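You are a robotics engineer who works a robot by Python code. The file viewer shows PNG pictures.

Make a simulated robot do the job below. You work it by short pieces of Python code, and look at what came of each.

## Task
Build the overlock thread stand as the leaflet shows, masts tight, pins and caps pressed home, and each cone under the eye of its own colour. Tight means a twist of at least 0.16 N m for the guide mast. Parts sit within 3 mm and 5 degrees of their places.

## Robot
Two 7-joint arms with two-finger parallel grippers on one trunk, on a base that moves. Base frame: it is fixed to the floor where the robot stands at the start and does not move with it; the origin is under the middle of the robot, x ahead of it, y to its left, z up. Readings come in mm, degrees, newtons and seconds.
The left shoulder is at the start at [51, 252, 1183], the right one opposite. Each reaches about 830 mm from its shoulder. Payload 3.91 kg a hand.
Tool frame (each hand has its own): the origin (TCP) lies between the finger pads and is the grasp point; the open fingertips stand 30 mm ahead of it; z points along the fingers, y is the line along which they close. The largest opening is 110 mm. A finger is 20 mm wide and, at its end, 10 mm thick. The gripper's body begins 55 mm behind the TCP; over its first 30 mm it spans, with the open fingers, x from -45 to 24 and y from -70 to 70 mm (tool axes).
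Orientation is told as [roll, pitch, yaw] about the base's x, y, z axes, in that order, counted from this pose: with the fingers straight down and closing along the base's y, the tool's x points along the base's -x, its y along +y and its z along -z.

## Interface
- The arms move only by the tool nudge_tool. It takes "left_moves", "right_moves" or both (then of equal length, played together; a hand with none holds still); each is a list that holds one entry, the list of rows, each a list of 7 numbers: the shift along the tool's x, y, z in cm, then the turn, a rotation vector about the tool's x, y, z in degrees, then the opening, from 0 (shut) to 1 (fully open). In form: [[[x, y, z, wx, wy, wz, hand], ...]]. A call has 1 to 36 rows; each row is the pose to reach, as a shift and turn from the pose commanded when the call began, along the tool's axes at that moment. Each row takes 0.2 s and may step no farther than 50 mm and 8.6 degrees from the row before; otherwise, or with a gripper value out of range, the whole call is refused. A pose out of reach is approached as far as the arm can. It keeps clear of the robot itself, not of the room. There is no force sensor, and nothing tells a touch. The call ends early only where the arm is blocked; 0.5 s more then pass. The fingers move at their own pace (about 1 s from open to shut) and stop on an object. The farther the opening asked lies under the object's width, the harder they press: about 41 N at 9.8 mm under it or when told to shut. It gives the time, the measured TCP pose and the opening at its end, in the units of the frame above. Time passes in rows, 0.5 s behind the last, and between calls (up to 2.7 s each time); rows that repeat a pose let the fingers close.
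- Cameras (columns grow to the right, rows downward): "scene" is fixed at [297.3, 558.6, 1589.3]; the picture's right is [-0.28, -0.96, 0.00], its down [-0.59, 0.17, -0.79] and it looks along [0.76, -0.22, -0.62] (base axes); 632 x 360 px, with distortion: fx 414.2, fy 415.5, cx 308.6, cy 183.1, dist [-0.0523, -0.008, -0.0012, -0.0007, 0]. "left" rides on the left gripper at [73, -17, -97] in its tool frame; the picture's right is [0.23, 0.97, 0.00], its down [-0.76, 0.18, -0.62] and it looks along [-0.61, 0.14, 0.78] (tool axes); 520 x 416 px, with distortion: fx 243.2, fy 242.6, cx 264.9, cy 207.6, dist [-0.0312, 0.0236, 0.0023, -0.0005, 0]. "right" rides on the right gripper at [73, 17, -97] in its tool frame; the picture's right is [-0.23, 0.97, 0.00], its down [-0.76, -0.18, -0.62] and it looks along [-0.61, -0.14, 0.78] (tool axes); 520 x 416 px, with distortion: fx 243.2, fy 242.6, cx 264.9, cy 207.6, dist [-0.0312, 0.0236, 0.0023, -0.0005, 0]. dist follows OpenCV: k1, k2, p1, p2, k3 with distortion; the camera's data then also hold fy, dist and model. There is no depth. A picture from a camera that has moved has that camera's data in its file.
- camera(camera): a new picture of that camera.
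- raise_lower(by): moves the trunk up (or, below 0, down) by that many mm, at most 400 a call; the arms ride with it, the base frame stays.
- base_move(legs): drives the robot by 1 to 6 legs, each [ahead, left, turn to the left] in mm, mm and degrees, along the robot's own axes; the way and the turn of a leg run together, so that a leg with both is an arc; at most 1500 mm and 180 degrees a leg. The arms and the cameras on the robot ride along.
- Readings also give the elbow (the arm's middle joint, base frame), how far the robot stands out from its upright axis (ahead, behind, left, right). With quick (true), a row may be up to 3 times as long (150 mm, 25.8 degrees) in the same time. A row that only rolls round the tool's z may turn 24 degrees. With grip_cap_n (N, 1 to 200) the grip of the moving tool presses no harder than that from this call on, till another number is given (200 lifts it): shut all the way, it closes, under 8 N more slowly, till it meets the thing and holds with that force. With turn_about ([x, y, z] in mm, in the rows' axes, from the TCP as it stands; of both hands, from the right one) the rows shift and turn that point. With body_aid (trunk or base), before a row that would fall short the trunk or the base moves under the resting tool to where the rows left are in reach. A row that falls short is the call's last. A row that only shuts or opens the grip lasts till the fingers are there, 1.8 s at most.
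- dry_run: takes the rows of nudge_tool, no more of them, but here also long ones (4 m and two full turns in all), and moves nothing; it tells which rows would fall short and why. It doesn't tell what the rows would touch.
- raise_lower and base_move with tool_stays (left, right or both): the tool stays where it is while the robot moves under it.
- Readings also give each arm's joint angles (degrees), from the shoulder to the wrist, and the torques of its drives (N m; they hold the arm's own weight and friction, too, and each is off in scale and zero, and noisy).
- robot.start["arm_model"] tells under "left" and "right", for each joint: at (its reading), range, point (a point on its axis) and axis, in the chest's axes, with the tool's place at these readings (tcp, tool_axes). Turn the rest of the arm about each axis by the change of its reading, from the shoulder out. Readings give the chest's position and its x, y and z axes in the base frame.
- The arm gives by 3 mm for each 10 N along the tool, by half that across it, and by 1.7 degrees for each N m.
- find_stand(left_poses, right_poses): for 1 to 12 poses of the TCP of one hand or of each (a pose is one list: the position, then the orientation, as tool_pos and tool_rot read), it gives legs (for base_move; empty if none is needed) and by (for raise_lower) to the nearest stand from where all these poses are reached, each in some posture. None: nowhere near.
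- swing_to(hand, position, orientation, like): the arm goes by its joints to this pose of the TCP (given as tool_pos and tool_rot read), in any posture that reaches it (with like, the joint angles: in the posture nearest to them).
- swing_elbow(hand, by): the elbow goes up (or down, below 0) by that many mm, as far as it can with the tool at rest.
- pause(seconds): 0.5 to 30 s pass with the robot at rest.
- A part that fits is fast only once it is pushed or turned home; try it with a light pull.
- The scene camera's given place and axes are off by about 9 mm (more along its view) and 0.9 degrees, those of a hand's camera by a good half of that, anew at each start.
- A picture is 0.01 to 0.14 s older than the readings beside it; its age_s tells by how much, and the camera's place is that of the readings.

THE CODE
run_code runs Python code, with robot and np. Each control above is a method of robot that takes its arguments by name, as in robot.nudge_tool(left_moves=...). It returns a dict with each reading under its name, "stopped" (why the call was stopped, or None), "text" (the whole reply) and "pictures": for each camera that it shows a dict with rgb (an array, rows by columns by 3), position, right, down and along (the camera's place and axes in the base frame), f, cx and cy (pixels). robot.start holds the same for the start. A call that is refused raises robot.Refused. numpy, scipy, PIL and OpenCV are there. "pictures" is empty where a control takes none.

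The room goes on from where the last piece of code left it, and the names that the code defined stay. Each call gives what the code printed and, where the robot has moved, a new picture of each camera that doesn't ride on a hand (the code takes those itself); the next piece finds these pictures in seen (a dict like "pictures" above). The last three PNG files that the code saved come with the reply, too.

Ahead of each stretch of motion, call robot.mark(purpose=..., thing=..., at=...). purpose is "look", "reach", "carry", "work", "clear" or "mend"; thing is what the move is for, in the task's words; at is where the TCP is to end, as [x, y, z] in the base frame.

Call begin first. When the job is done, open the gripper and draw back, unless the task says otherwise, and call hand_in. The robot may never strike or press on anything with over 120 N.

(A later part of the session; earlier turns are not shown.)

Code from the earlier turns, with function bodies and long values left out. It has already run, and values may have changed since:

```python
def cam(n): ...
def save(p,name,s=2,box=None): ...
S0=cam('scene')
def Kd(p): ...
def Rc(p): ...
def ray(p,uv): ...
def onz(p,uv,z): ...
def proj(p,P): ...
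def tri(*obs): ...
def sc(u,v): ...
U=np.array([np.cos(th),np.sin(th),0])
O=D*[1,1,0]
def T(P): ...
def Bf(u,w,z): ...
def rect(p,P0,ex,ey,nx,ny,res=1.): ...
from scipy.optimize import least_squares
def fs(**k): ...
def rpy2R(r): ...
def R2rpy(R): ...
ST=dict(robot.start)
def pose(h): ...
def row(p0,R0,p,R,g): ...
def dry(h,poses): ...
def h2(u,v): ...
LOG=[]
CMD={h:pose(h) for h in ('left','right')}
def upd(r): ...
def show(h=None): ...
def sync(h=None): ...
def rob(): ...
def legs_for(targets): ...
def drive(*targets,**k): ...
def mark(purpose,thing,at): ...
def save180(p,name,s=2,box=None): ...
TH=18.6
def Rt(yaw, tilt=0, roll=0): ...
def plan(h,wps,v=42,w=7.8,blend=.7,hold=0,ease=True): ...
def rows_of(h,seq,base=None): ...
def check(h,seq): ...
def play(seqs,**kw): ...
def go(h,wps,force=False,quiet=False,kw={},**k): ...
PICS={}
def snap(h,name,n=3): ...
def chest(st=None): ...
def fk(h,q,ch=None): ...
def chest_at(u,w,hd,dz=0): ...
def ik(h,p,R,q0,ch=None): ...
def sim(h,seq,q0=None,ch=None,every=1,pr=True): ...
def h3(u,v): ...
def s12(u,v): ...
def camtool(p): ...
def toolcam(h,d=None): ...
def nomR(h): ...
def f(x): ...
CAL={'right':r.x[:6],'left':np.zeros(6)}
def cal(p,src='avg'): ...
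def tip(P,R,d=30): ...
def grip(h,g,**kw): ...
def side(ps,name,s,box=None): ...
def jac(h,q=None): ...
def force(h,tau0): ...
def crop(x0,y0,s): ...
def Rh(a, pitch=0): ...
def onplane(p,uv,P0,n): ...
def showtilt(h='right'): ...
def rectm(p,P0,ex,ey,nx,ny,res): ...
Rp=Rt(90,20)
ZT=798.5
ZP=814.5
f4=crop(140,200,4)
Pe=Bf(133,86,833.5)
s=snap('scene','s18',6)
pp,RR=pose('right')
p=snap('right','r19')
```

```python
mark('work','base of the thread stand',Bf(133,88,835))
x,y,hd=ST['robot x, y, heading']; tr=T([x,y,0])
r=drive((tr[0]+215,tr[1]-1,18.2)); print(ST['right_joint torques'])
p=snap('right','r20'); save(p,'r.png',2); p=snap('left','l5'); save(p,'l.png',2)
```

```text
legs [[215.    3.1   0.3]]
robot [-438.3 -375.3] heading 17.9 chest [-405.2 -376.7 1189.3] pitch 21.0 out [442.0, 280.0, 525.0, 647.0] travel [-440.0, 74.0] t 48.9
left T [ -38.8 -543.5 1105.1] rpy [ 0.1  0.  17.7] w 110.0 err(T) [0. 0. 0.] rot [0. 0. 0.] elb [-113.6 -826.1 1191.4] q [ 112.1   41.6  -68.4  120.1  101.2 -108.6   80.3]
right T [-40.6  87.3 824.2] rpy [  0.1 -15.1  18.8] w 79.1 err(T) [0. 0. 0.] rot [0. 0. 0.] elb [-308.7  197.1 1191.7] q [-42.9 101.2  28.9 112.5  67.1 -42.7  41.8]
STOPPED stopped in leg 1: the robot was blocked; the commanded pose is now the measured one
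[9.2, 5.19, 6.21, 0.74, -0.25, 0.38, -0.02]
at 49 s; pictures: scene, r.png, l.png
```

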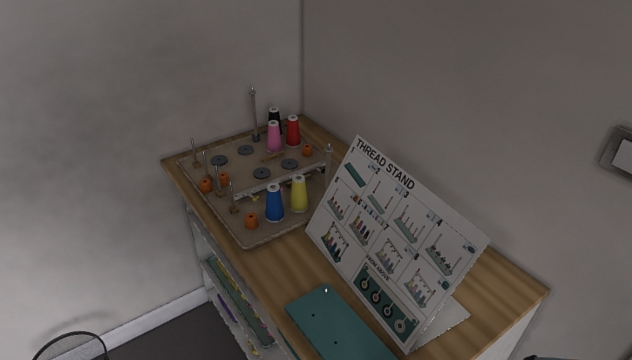

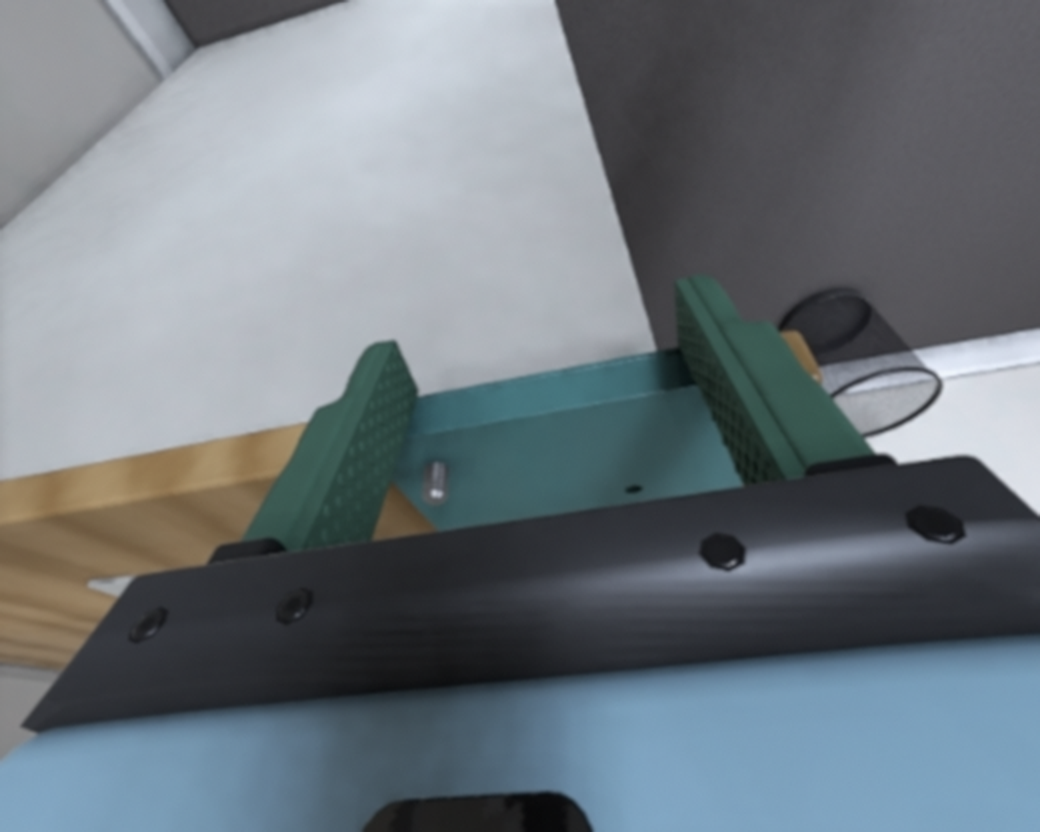

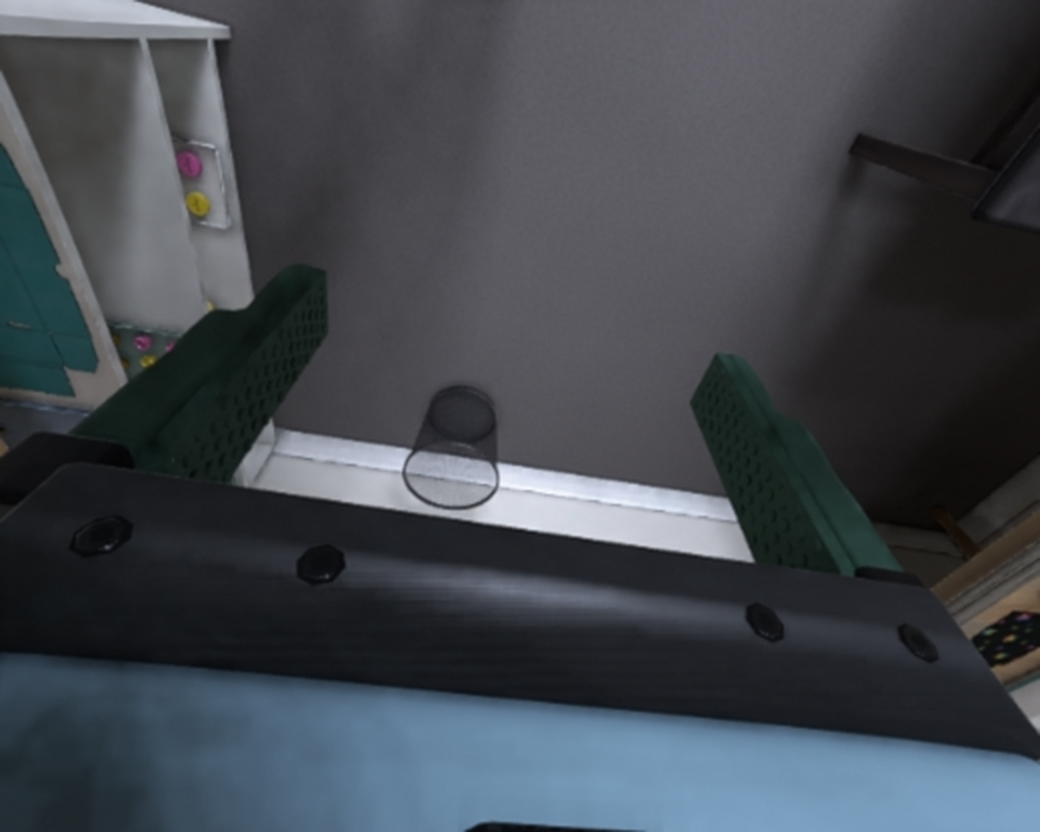

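```python
p0,R0=CMD['right']; t0=np.array(ST['right_joint torques'])
mark('mend','base of the thread stand (lift its end over the table edge)',p0+22*U+[0,0,14])
def tipinfo(h='right'):
    pp,RR=pose(h); print('tip',T(pp+RR[:,2]*30),'front',T(pp+RR[:,2]*30-RR[:,0]*10),ST[h+'_joint torques'],force(h,t0))
tipinfo()
go('right',[(p0+9*U+[0,0,4],R0,None,5),(p0+14*U+[0,0,13],R0,None,4)],blend=0); tipinfo()
p=snap('right','r21'); side([PICS['r20'],p],'r.png',3.5,(150,120,400,290))
```

```text
tip [-32.7  87.2 795.2] front [-23.1  87.2 797.8] [9.2, 5.19, 6.21, 0.74, -0.25, 0.38, -0.02] [0. 0. 0.]
6 rows
right T [-39.3  87.7 833.3] rpy [  0.  -12.6  18.8] w 79.1 err(T) [-12.8   0.4  -3.9] rot [-0.9  2.3 -0. ] elb [-304.8  195.7 1196.3] q [-41.2 102.5  29.  111.6  72.  -45.4  38.8]
tip [-32.8  87.7 804. ] front [-23.   87.7 806.2] [20.95, 11.29, 16.3, -3.69, -2.39, 4.78, 0.07] [28.4 -1.6  2.7]
at 50 s; pictures: scene, r.png
```

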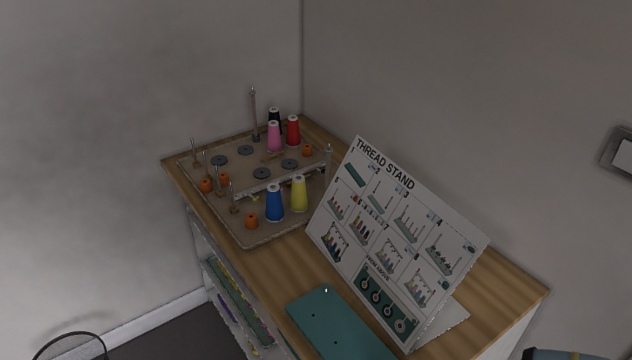

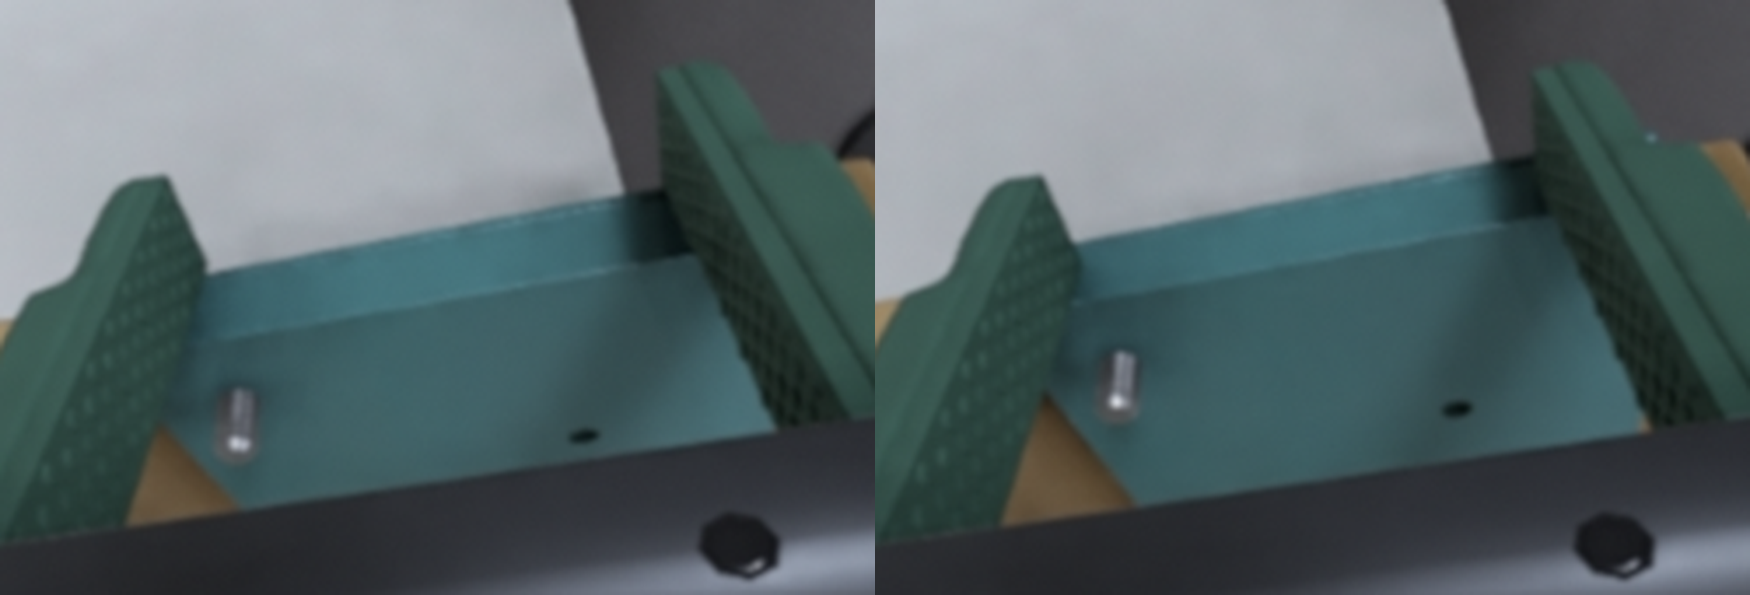

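```python
f35=crop(150,120,3.5)
for nm,qs in (('r20',[(215,337),(680,256),(215,273),(660,190)]),('r21',[(1085-875,298),(1550-875,216),(1085-875,242),(1530-875,157)])):
    c=cal(PICS[nm]); print(nm,[T(onplane(c,f35(*q),Bf(-22.5,0,0),U)) for q in qs])
c=cal(PICS['r19']); print([T(onz(c,h2(*q),ZP)) for q in [(424,466),(710,420),(633,485),(480,479)]],[T(onz(c,h2(*q),ZT)) for q in [(0,540),(260,487)]])
c=cal(PICS['r20']); print([T(onz(c,h2(*q),ZT)) for q in [(0,522),(270,478),(815,380)]])
print(LOG[-2]['text'][-400:])
side([PICS['r13'],PICS['r16']],'r.png',6,(160,100,300,270))
```

```text
r20 [array([-22.5, 125.3, 814.3]), array([-22.5,  48.1, 815. ]), array([-22.5, 126.4, 800.1]), array([-22.5,  47.8, 800.6])]
r21 [array([-22.5, 126.1, 814.1]), array([-22.5,  46.5, 815.2]), array([-22.5, 127.5, 800.3]), array([-22.5,  46.4, 800.9])]
[array([-20.2, 145.6, 814.5]), array([-18.2,  37.2, 814.5]), array([ 32.9,  66.9, 814.5]), array([ -0.2, 129.3, 814.5])] [array([ 10.9, 400.7, 798.5]), array([  3.2, 239.6, 798.5])]
[array([  6.2, 326.5, 798.5]), array([  9.5, 203.5, 798.5]), array([  8.2,   1.2, 798.5])]
74, -0.25, 0.38, -0.02]
right_elbow: [288.0, 89.1, 1191.7]
trunk travel left (down, up): [-440.0, 74.0]
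robot x, y, heading: [-17.4, 590.3, 17.9]
stands out: [442.0, 280.0, 525.0, 647.0]
chest position: [13.5, 602.1, 1189.3]
chest axes: [[0.882, 0.2837, -0.3764], [-0.3062, 0.952, -0.0001], [0.3583, 0.1153, 0.9264]]
stopped in leg 1: the robot was blocked; the commanded pose is now the measured one
at 50 s; pictures: r.png
```

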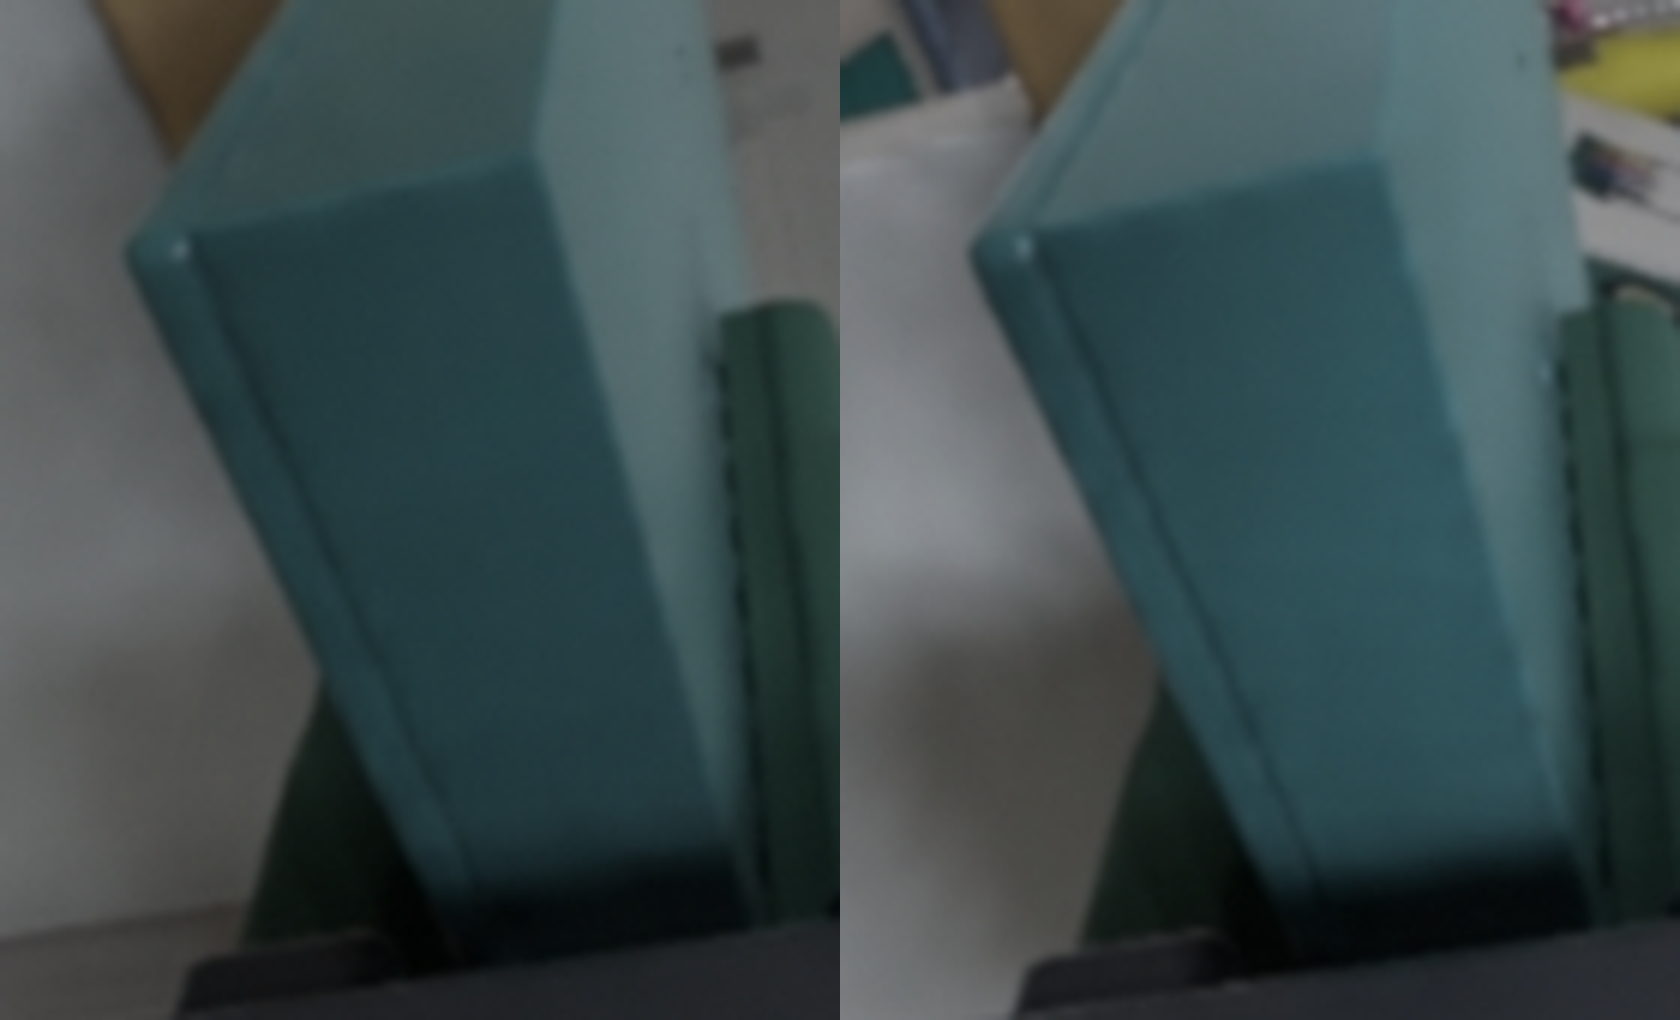

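```python
def corner(u,w,z,R): return Bf(u,w,z)-R[:,2]*30+R[:,0]*10
R45=Rt(90,45)
mark('mend','base of the thread stand (lift its end over the table edge)',corner(-3,87,800,R45))
wps=[(corner(-38,87,806,Rt(90,20)),Rt(90,20),.6,15),(corner(-36,87,787,R45),R45,.35),(corner(-16,87,787,R45),R45,.35,10)]
seq=plan('right',wps,blend=.3); _=sim('right',seq,every=3)
go('right',wps,blend=.3); t0=np.array(ST['right_joint torques']); tipinfo()
p=snap('right','r22'); save(p,'r.png',2)
```

```text
0 [-33.3  87.2 835.8] e 0.0 elb [-313.5  200.8 1194. ] wr [ -86.2   87.6 1018.4] [-41.6 101.6  29.4 112.3  68.  -43.1  41.3]
3 [-59.9  87.  820.7] e 0.0 elb [-372.9  209.6 1163.4] wr [-150.5   87.   987.8] [-43.5  90.3  27.1 119.5  41.3 -36.5  54.5]
6 [-58.   87.  801.2] e 0.0 elb [-363.1  208.7 1162.2] wr [-192.4   87.   935.6] [-52.6  92.9  22.5 118.2 -14.4 -29.8 104.6]
8 [-44.3  87.  801.1] e 0.0 elb [-344.9  206.8 1166.5] wr [-178.7   87.   935.6] [-53.7  96.2  23.5 116.5 -14.4 -29.9 107.6]
9 rows
right T [-44.3  87.1 801.4] rpy [ -0.4 -45.1  18.9] w 38.2 err(T) [-0.   0.1  0.3] rot [-0.2 -0.2  0. ] elb [-335.1  205.3 1171.5] q [-45.8  97.4  14.3 116.9 -17.1 -30.5 111.2]
tip [-23.   87.2 780.2] front [-16.   87.2 787.3] [7.37, 4.6, 4.29, 2.05, -0.26, -0.15, -0.07] [0. 0. 0.]
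at 53 s; pictures: scene, r.png
```

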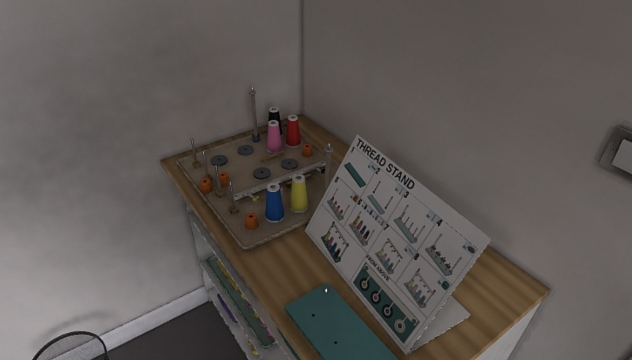

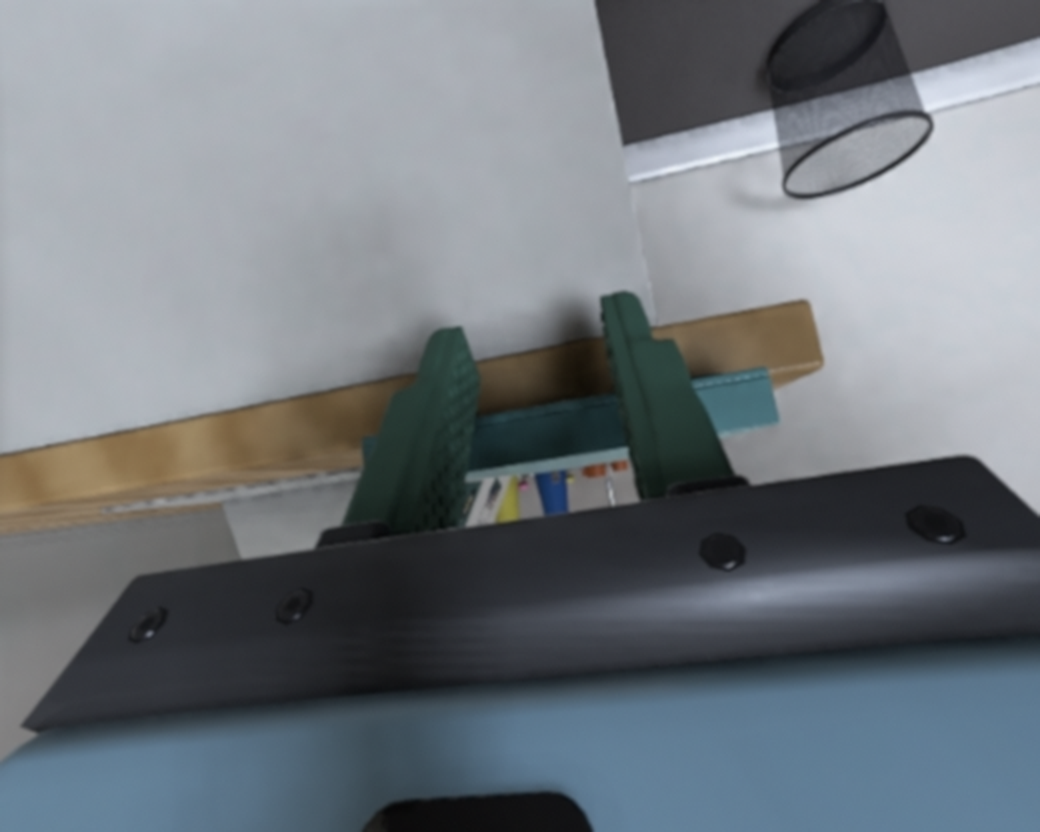

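```python
go('right',[(corner(-15,87,803,R45),R45,.35,6),(corner(0,87,805,R45),R45,.35,6)],blend=.2); tipinfo()
p=snap('right','r23'); side([PICS['r22'],p],'r.png',3.2,(160,120,430,290))
s=snap('scene','s23',4); print(T(onz(s,f4(692,461),ZP)))
side([PICS['s18'],s],'s.png',5,(270,260,420,360))
```

```text
7 rows
right T [-29.9  88.6 815. ] rpy [ -0.2 -44.3  18.8] w 38.4 err(T) [-1.6  1.6 -4.1] rot [-0.4  0.6  0.1] elb [-335.   202.2 1179.5] q [-39.9  98.   11.8 117.   -9.2 -29.  105.1]
tip [ -9.   88.6 793.5] front [ -1.8  88.6 800.5] [12.39, 8.22, 9.75, 1.15, -1.28, -0.8, 0.02] [12.5  0.1  2.9]
[277.   65.1 814.5]
at 54 s; pictures: scene, r.png, s.png
```

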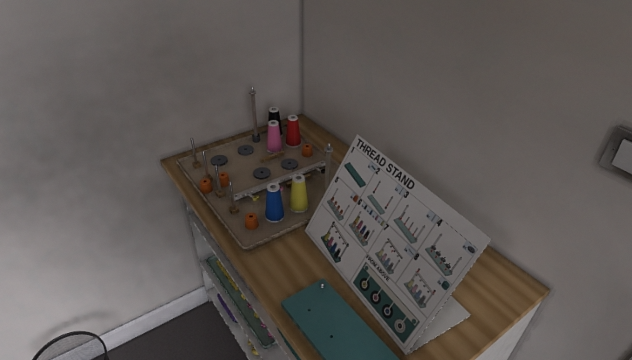

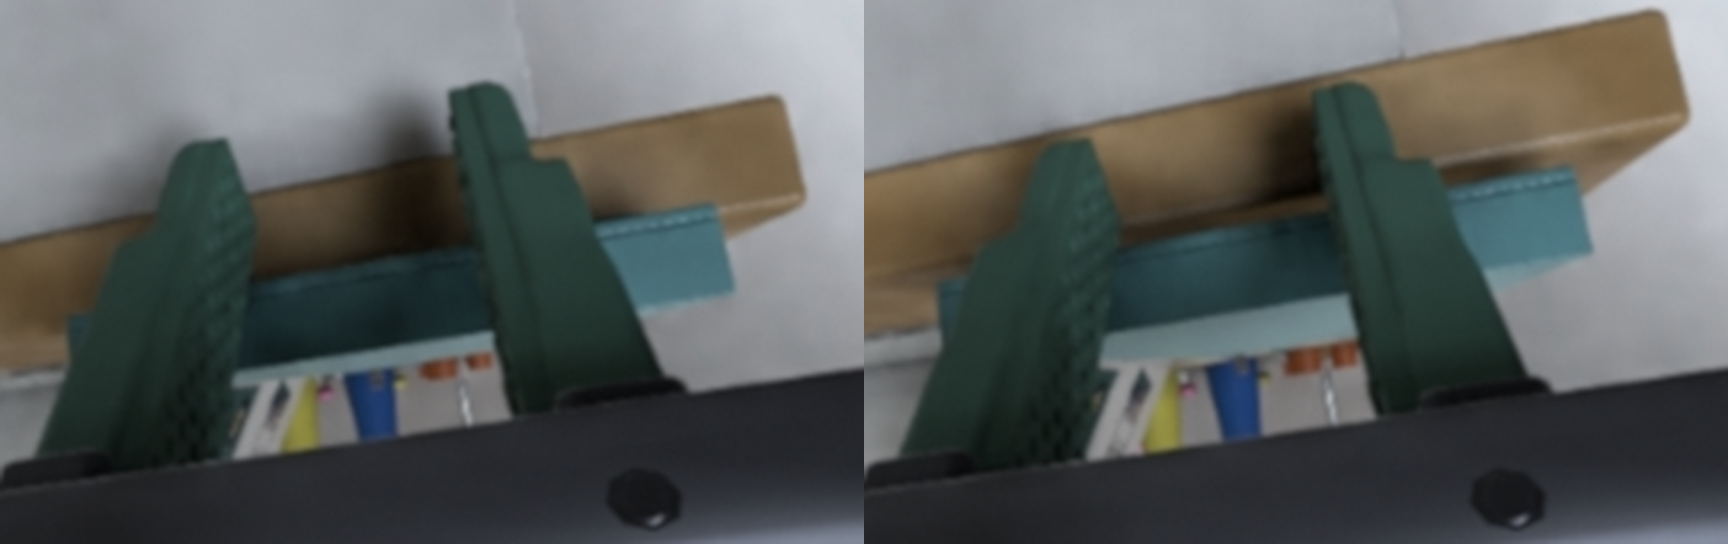

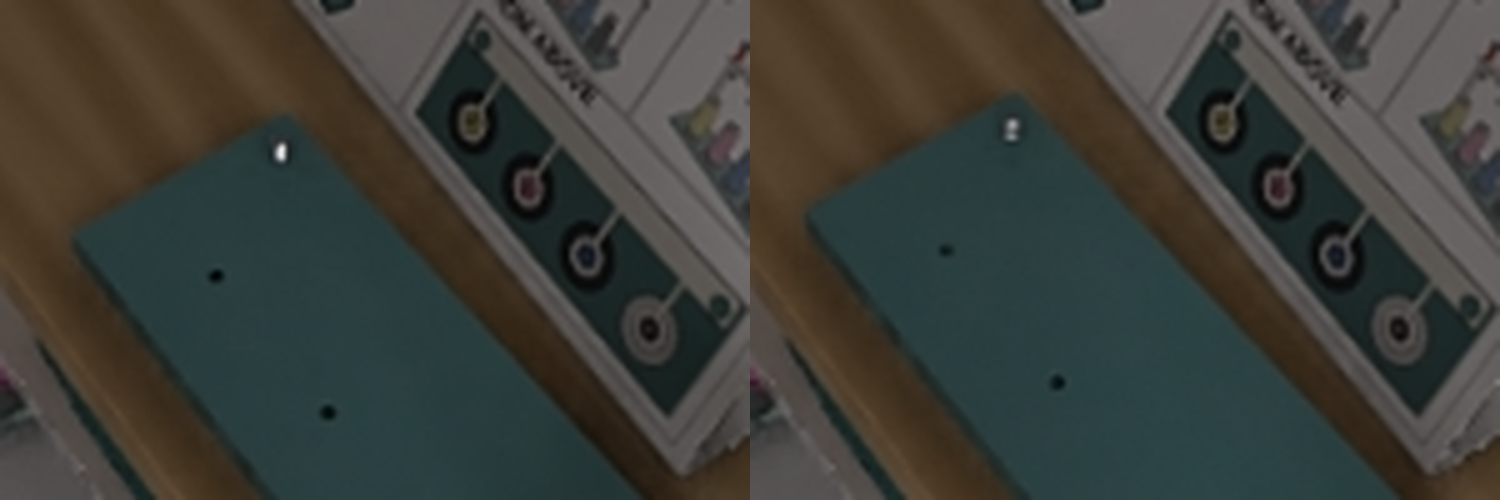

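```python
mark('work','base of the thread stand',corner(155,87,812,Rp))
go('right',[(corner(-17,87,803,R45),R45,.35,10),(corner(-19,87,812,Rt(90,32)),Rt(90,32),.55),(corner(-14,87,812.5,Rp),Rp,.72)],blend=.3); t0=np.array(ST['right_joint torques']); tipinfo()
x,y,hd=ST['robot x, y, heading']; tr=T([x,y,0])
pp,RR=pose('right'); fu=T(pp+RR[:,2]*30-RR[:,0]*10)[0]
r=drive((tr[0]+152-fu,tr[1]-1,18.2)); tipinfo()
p=snap('right','r24'); save(p,'r.png',2); p=snap('left','l6'); save(p,'l.png',2)
```

```text
6 rows
right T [-32.9  88.8 836.8] rpy [ -0.2 -20.2  18.6] w 78.9 err(T) [ 0.8  1.8 -0.5] rot [-0.1 -0.2 -0.1] elb [-211.   131.6 1298.4] q [-28.5 131.   -8.4 114.2  30.2 -13.  100.5]
tip [-22.5  88.9 808.6] front [-13.1  88.9 812.1] [12.33, 7.23, 2.49, -0.89, -0.18, -0.1, -0.02] [0. 0. 0.]
legs [[165.1   2.6   0.3]]
robot [-270.9 -379.9] heading 18.4 chest [-242.4 -378.4 1191.1] pitch 20.5 out [440.0, 280.0, 525.0, 578.0] travel [-443.0, 71.0] t 64.2
left T [ 125.1 -546.6 1105.6] rpy [ 0.  -0.1 18.3] w 110.0 err(T) [0. 0. 0.] rot [0. 0. 0.] elb [  50.8 -826.9 1196.1] q [ 111.6   41.8  -69.   120.1  100.8 -108.    80. ]
right T [130.3  82.3 835.5] rpy [  0.1 -19.3  18.7] w 78.9 err(T) [0. 0. 0.] rot [0. 0. 0.] elb [ -36.7  127.8 1300.7] q [-28.4 131.8  -9.1 114.6  30.9 -12.5 100.7]
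tip [140.3  82.3 807.2] front [149.7  82.3 810.5] [15.53, 8.26, 6.12, -4.53, -0.65, -0.48, -0.16] [12.2  0.1 -3.3]
at 64 s; pictures: scene, r.png, l.png
```

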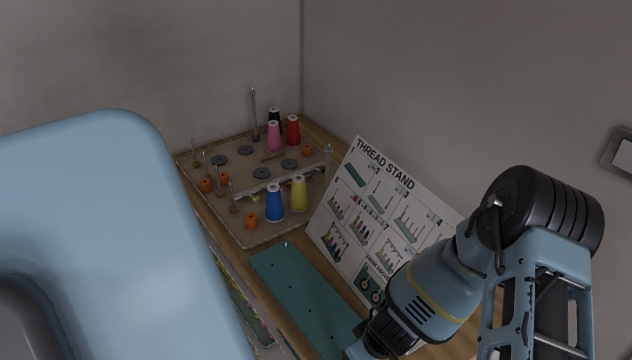

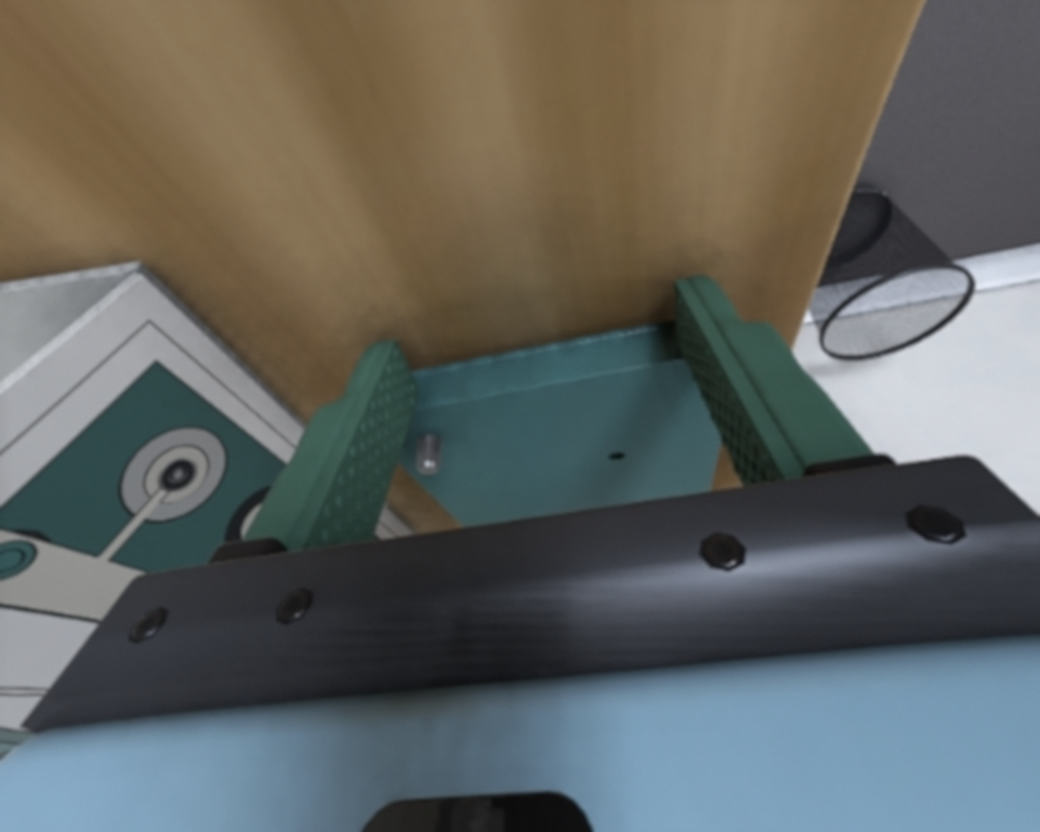

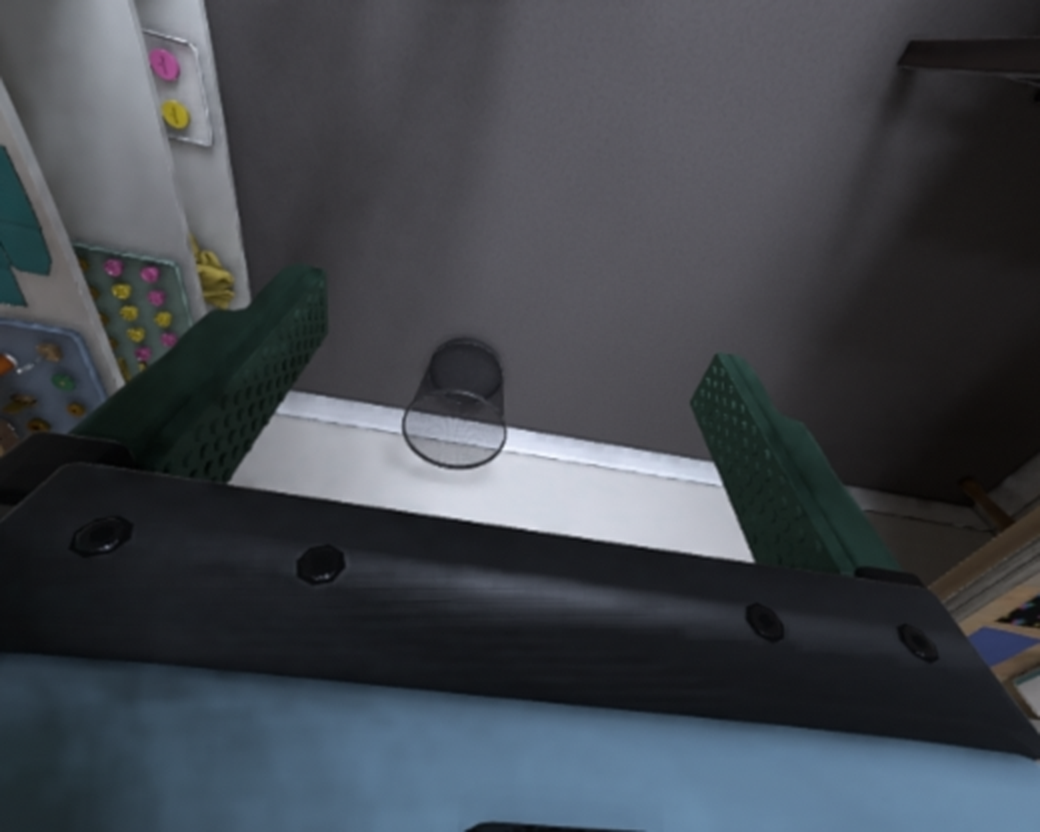

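```python
wps=[(Bf(112,80,845),Rp,.72,15),(Bf(85,20,915),Rt(90,12),.72)]
seq=plan('right',wps); o=sim('right',seq,every=2); print(check('right',seq)); qa=o[-1][0]
for P,Rg in [(Bf(110,-130,940),Rt(90,10)),(Bf(130,-130,920),Rt(120,20)),(Bf(130,-130,920),Rt(150,20))]:
    qb,e=ik('right',P,Rg,[50,35,-25,115,40,-100,40]); print('target',qb,e,T(fk('right',qb)[2][3]))
    for t in np.linspace(0,1,7):
        pp,RR,pts=fk('right',qa+(qb-qa)*t); print('  ',T(pp),'z',T(RR[:,2]*100+O),'elb',T(pts[3]),'wr',T(pts[5]))
```

```text
0 [124.3  80.8 839.4] e 0.0 elb [ -46.3  129.  1304. ] wr [  61.1   81.1 1018.6] [-26.9 131.1 -10.  116.1  30.4 -13.3 100.6]
2 [101.3  55.3 873.6] e 0.0 elb [ -46.8  105.3 1345.6] wr [  46.7   55.3 1055.7] [-19.5 137.5 -14.8 124.6  34.1 -13.5 102.3]
4 [ 85.  20. 915.] e 0.0 elb [ -45.5   62.6 1392.8] wr [  45.5   20.  1100.9] [-13.2 147.  -15.3 131.5  58.8 -11.2  86.5]
every row is in reach
target [  52.7   44.5  -32.7  133.7   55.4 -115.    57.1] 0.006932277421888089 [-76.4  96.4 984. ]
   [ 85.  20. 915.] z [ 20.8   0.  -97.8] elb [ -45.5   62.6 1392.8] wr [  45.5   20.  1100.9]
   [ 84.2  66.8 923.3] z [ 29.5  10.8 -94.9] elb [-117.2  135.5 1361.1] wr [  28.1   46.3 1103.7]
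   [ 76.   81.2 913.9] z [ 30.2  15.9 -94. ] elb [-173.2  184.9 1293.9] wr [  18.7   50.9 1092.5]
   [ 74.   60.7 897.5] z [ 26.8  14.7 -95.2] elb [-199.1  206.2 1204.2] wr [  23.1   32.6 1078.5]
   [ 82.8  10.9 889.6] z [ 22.4   9.2 -97. ] elb [-188.2  197.6 1110.4] wr [  40.3   -6.7 1074. ]
   [ 97.9 -57.1 902.3] z [ 18.7   3.1 -98.2] elb [-143.5  159.9 1031.8] wr [  62.4  -63.  1088.9]
   [ 110. -130.  940.] z [ 17.4  -0.  -98.5] elb [-76.4  96.4 984. ] wr [  77.  -130.  1127.2]
target [ 42.3  47.  -25.1 132.8  52.2 -98.4  20.1] 0.003948489148475773 [-117.8  109.   972.2]
   [ 85.  20. 915.] z [ 20.8   0.  -97.8] elb [ -45.5   62.6 1392.8] wr [  45.5   20.  1100.9]
   [ 87.9  54.3 919.7] z [ 30.3   6.  -95.1] elb [-110.7  133.7 1359.7] wr [  30.3   42.9 1100.5]
   [ 86.4  64.4 911.3] z [ 34.2   8.6 -93.6] elb [-164.6  182.7 1295.6] wr [  21.4   48.1 1089.2]
   [ 89.2  47.5 897.2] z [ 34.7   6.7 -93.5] elb [-195.5  205.5 1210.3] wr [  23.2   34.7 1075. ]
   [ 99.8   5.1 888. ] z [ 33.6   0.7 -94.2] elb [-196.8  200.1 1118. ] wr [  36.     3.8 1067.1]
   [115.7 -56.9 893.7] z [ 31.7  -8.  -94.5] elb [-168.6  167.  1033.9] wr [  55.4  -41.7 1073.3]
   [ 130. -130.  920.] z [ 29.6 -17.1 -94. ] elb [-117.8  109.   972.2] wr [  73.7  -97.5 1098.6]
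target [ 43.5  48.7 -23.5 127.5  64.9 -95.5 -11.8] 0.007912967661075666 [-115.8  116.7  982.1]
   [ 85.  20. 915.] z [ 20.8   0.  -97.8] elb [ -45.5   62.6 1392.8] wr [  45.5   20.  1100.9]
   [ 93.2  56.9 922.9] z [ 30.7   6.  -95. ] elb [-110.7  132.5 1361.4] wr [  34.9   45.4 1103.5]
   [ 93.2  70.2 916.3] z [ 33.6   7.9 -93.9] elb [-164.4  181.3 1299.3] wr [  29.4   55.2 1094.8]
   [ 95.2  54.8 901.8] z [ 32.2   3.9 -94.6] elb [-195.   204.9 1216.1] wr [  33.9   47.5 1081.6]
   [104.   11.6 890.9] z [ 28.6  -5.5 -95.7] elb [-196.   201.5 1125.6] wr [  49.6   22.1 1072.7]
   [117.9 -53.3 894.8] z [ 23.5 -17.9 -95.5] elb [-167.4  171.2 1043.1] wr [  73.2  -19.4 1076.3]
   [ 130. -130.  920.] z [ 17.1 -29.6 -94. ] elb [-115.8  116.7  982.1] wr [  97.5  -73.7 1098.6]
at 64 s; pictures: scene
```

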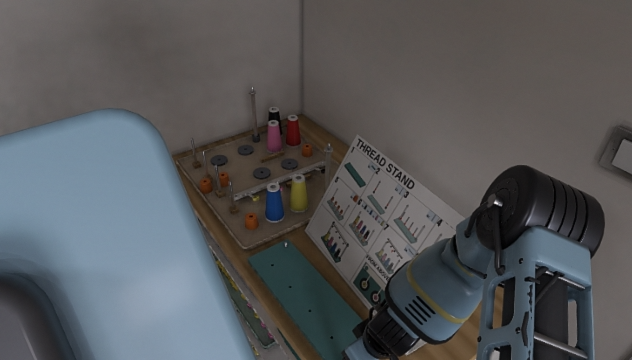

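```python
ZT=799.; ZP=818.
Ppark=Bf(60,-90,880); Rpark=Rt(110,15)
mark('clear','base of the thread stand',Ppark)
go('right',[(Bf(114,81,845),Rp,.72,15),(Bf(95,50,905),Rt(90,15),.72)])
qa=np.array(ST['right_joint angles']); qb,e=ik('right',Ppark,Rpark,[25,30,-15,125,30,-100,30]); print(qb,e)
for t in np.linspace(0,1,7):
    pp,RR,pts=fk('right',qa+(qb-qa)*t); print('  ',T(pp),'z',T(RR[:,2]*100+O),'elb',T(pts[3]),'wr',T(pts[5]))
g8=crop(160,75,8)
for nm,q,z in [('mast1',(770,522),802),('mast1 top',(741,100),1020),('black top',(910,272),912),('red top',(1062,338),912),('pink top',(905,381),912),('blue top',(905,893),912),('blue',(918,1135),802),('yellow top',(1108,822),912),('mast2 top',(1353,555),1020),
  ('pin1',(290,712),812),('pin2',(385,815),812),('pin3',(483,942),812),('pin4',(595,1075),812),('disc',(685,595),810),('disc',(473,678),810),('disc',(815,778),810),('disc',(1036,706),810),('hold',(1177,570),838),('hold',(500,800),838),('hold',(360,852),838),('hold',(728,1132),838),('bar',(608,968),830),('bar',(1300,700),830)]:
    print(nm,T(onz(S0,g8(*q),z)))
```

```text
4 rows
right T [ 96.6  51.6 906.3] rpy [ -0.1 -15.   18.6] w 78.9 err(T) [1.6 1.6 1.3] rot [-0.1 -0.  -0. ] elb [ -45.9   72.  1384. ] q [-14.4 144.8 -19.  127.6  39.   -8.3 101.9]
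[  18.    41.9   -7.6  141.    42.5 -104.7   19.1] 0.003770562542940439
   [ 96.7  51.4 906.2] z [ 25.6   0.2 -96.7] elb [ -44.4   75.3 1383.5] wr [  48.    51.1 1089.9]
   [ 94.6  62.4 895.3] z [ 36.1   4.9 -93.1] elb [ -99.8  144.  1339.1] wr [  26.    53.  1072.3]
   [ 89.   58.8 882.9] z [ 40.6   9.3 -90.9] elb [-152.1  189.3 1271.2] wr [  11.8   41.1 1055.7]
   [ 82.1  39.9 871.7] z [ 40.3  11.1 -90.9] elb [-193.3  207.2 1186.7] wr [   5.6   18.8 1044.4]
   [ 75.2   6.7 865.3] z [ 36.6   8.8 -92.6] elb [-217.8  196.2 1095. ] wr [   5.6  -10.1 1041.3]
   [ 68.3 -38.1 867.2] z [ 31.    1.9 -95. ] elb [-223.2  157.2 1006.9] wr [   9.3  -41.8 1047.8]
   [ 60. -90. 880.] z [ 24.3  -8.9 -96.6] elb [-210.7   93.6  933. ] wr [  13.8  -73.2 1063.6]
mast1 [986.2 321.6 802. ]
mast1 top [ 953.1  309.1 1020. ]
black top [969.3 390.8 912. ]
red top [883.1 412.7 912. ]
pink top [890.  340.5 912. ]
blue top [602.3 167.  912. ]
blue [605.4 167.3 802. ]
yellow top [595.9 243.  912. ]
mast2 top [ 548.2  306.6 1020. ]
pin1 [958.   83.7 812. ]
pin2 [871.4  86.7 812. ]
pin3 [778.2  84.3 812. ]
pin4 [687.8  84.6 812. ]
disc [944.5 257.5 810. ]
disc [939.9 156.4 810. ]
disc [798.6 237.6 810. ]
disc [789.7 335.9 810. ]
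hold [804.3 416.  838. ]
hold [820.9 115.4 838. ]
hold [821.5  58.6 838. ]
hold [608.5  97.  838. ]
bar [717.5 107.1 830. ]
bar [708.8 409.2 830. ]
at 65 s; pictures: scene
```

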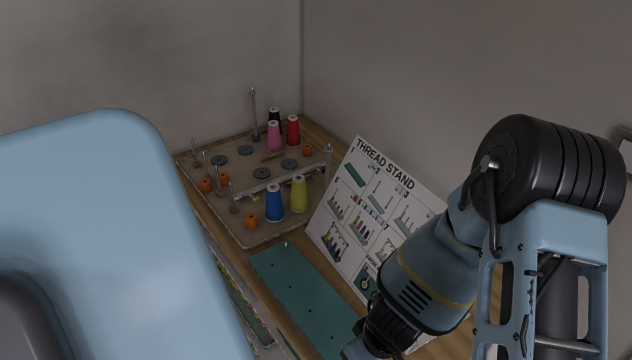

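```python
Ppark=Bf(60,-90,905)
qb,e=ik('right',Ppark,Rpark,[25,40,-15,125,40,-100,20]); print(qb,e)
mark('clear','base of the thread stand',Ppark)
r=robot.swing_to(hand='right',position=[float(x) for x in Ppark],orientation=[float(x) for x in R2rpy(Rpark)],like=[float(x) for x in qb]); upd(r); sync(); show('right')
if not r['stopped']:
    mark('reach','guide mast',Bf(570,318,1000))
    drive((420,-320,TH-90-15))
p=snap('left','l7'); save(p,'l.png',3)
```

```text
[  22.    44.6   -7.8  143.    47.6 -107.3   23.1] 0.0026603474967158616
right T [ 60.4 -90.3 904.1] rpy [ -0.1 -14.8  38.5] w 78.9 err(T) [0. 0. 0.] rot [0. 0. 0.] elb [-191.3  109.4  948. ] q [  22.4   45.7   -8.4  143.    48.3 -106.7   23.9]
legs [[ 539.3  591.6 -104.8]]
robot [ 414.8 -337.1] heading -85.8 chest [ 405.8 -304.  1191.3] pitch 1.5 out [441.0, 280.0, 525.0, 566.0] travel [-443.0, 72.0] t 75.4
left T [ 481.3   92.4 1105.1] rpy [  0.    0.  -85.8] w 110.0 err(T) [0. 0. 0.] rot [0. 0. 0.] elb [ 772.3   85.  1194. ] q [ 111.6   41.7  -68.9  120.1  100.8 -108.2   80.1]
right T [ 54.3 -84.2 903.8] rpy [  0.  -14.9 -65.5] w 78.9 err(T) [0. 0. 0.] rot [0. 0. 0.] elb [ -79.3 -374.2  948.6] q [  22.6   45.7   -8.6  142.9   48.2 -106.7   24. ]
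at 75 s; pictures: scene, l.png
```

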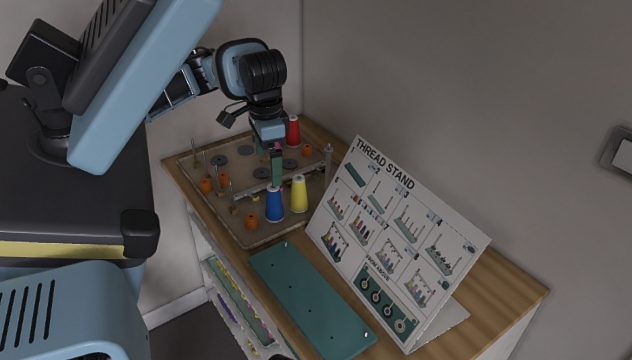

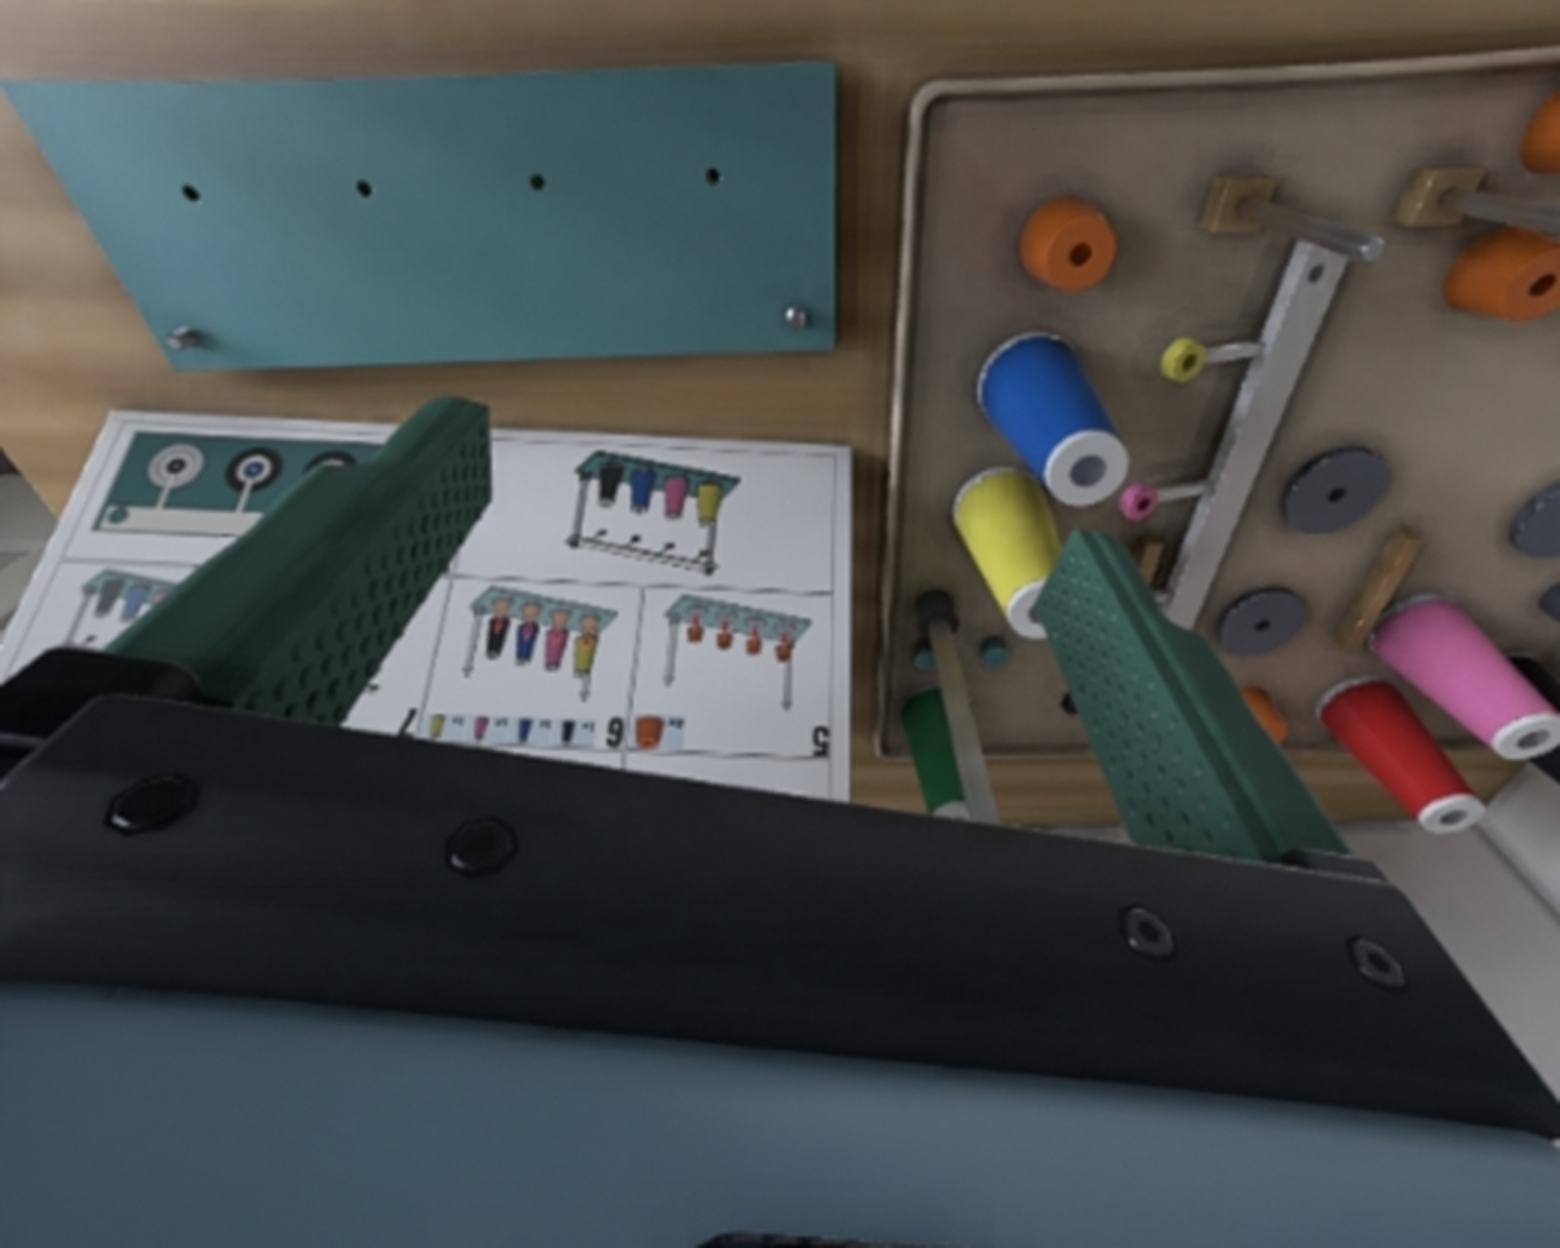

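```python
l7=PICS['l7']
obsL=[(110,-1,1,h3(488,405)),(110,-1,-1,h3(491,497)),(110,1,1,h3(1079,531)),(110,1,-1,h3(1035,603))]
def f(x):
    c=toolcam('left',x[:6]); r=[proj(c,[9.1*sx,sy*(w/2+.98),30])[0]-uv for w,sy,sx,uv in obsL]
    return np.r_[np.ravel(r)/.5,x[:3]/3,x[3:6]/.3]
r=least_squares(f,np.zeros(6)); np.set_printoptions(precision=2); print(r.x,r.fun[:8]*.5); CAL['left']=r.x
np.set_printoptions(precision=1)
c=cal(l7)
for nm,q,z in [('h1',(191,192),ZP),('h2',(364,188),ZP),('h3',(538,182),ZP),('h4',(712,176),ZP),('studR top',(176,341),ZP+11),('studL top',(796,320),ZP+11),('c',(835,63),ZP),('c',(834,347),ZP),('c',(175,368),ZP),('mast2 foot',(936,603),802),('cap',(924,658),815),('cap',(994,653),815),('green',(930,715),802),('leaf',(851,447),802),('leaf',(110,411),802),('tray',(915,95),810),('tray',(878,755),810)]:
    print(nm,T(onz(c,h3(*q),z)))
for nm,a_,b_ in [('blue top',(1087,467),(905,893)),('hold',(1079,254),(728,1132)),('pin4 top',(1370,245),(565,858)),('disc',(1337,494),(815,778)),('disc',(1262,625),(1036,706)),('bar hole',(1315,272),(608,968)),('pink top',(1533,738),(905,381)),('red top',(1452,816),(1062,338)),('yel eye',(1187,360),(768,977))]:
    X,e=tri((c,h3(*a_)),(S0,g8(*b_))); print(nm,T(X),e)
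for k,p in PICS.items():
    if p['h']!='scene': print(k,camtool(p)[0],end='; ')
save(l7,'l.png',8,(280,100,460,280))
```

```text
[-3.4   2.22  4.41 -0.06 -0.03 -0.08] [ 0.13  0.33 -0.12 -0.38 -0.74  0.05  0.8  -0.02]
h1 [208.7  66.5 818. ]
h2 [287.2  66.2 818. ]
h3 [366.7  65.7 818. ]
h4 [445.6  65.3 818. ]
studR top [174.1 128.3 829. ]
studL top [482.  126.1 829. ]
c [500.5  25.7 818. ]
c [501.2 143.1 818. ]
c [156.6 145.1 818. ]
mast2 foot [573.1 321.7 802. ]
cap [566.5 360.  815. ]
cap [614.9 356.4 815. ]
green [579.1 430.4 802. ]
leaf [512.4 206.2 802. ]
leaf [ 93.2 173.6 802. ]
tray [535.7  37.6 810. ]
tray [540.  466.6 810. ]
blue top [609.2 170.1 905.6] [0.7, 0.7]
hold [611.8  98.  834.9] [0.5, 0.5]
pin4 top [688.8  83.1 909. ] [2.5, 2.5]
disc [820.5 248.3 791.9] [0.4, 0.4]
disc [808.9 348.8 795.4] [1.7, 1.7]
bar hole [736.1 113.1 814.4] [1.5, 1.5]
pink top [922.  358.  895.1] [3.3, 3.3]
red top [906.5 426.7 901.1] [3.7, 3.7]
yel eye [677.4 149.  832.7] [1.3, 1.3]
r2 [ 71.6  17.5 -97.1]; r3 [ 72.1  16.9 -97.7]; r4 [ 71.9  17.6 -97.4]; l2 [ 72.3 -19.2 -97.4]; r5 [ 74.7  17.9 -96.3]; r6 [ 71.7  18.9 -97. ]; r7 [ 72.9  17.4 -98.8]; r8 [ 71.4  19.2 -96.6]; r9 [ 72.8  17.4 -97.6]; r10 [ 72.8  18.  -98.1]; r11 [ 73.7  17.9 -96.4]; r12 [ 72.6  17.6 -97.3]; r13 [ 72.7  16.6 -95.4]; l3 [ 74.5 -18.1 -98.2]; r14 [ 74.9  17.8 -95.7]; r15 [ 72.7  18.2 -96.1]; l4 [ 72.9 -18.4 -97. ]; r16 [ 73.5  16.9 -97.1]; r17 [ 71.2  18.5 -95.3]; r18 [ 71.8  16.3 -98.6]; r19 [ 71.7  17.1 -95.9]; r20 [ 71.6  17.4 -98.4]; l5 [ 74.2 -17.8 -97.9]; r21 [ 71.7  18.9 -97.5]; r22 [ 71.8  17.2 -97. ]; r23 [ 72.8  17.9 -98.4]; r24 [ 71.7  16.6 -97.2]; l6 [ 75.6 -17.5 -97.7]; l7 [ 72.3 -17.5 -97.4];
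at 75 s; pictures: l.png
```

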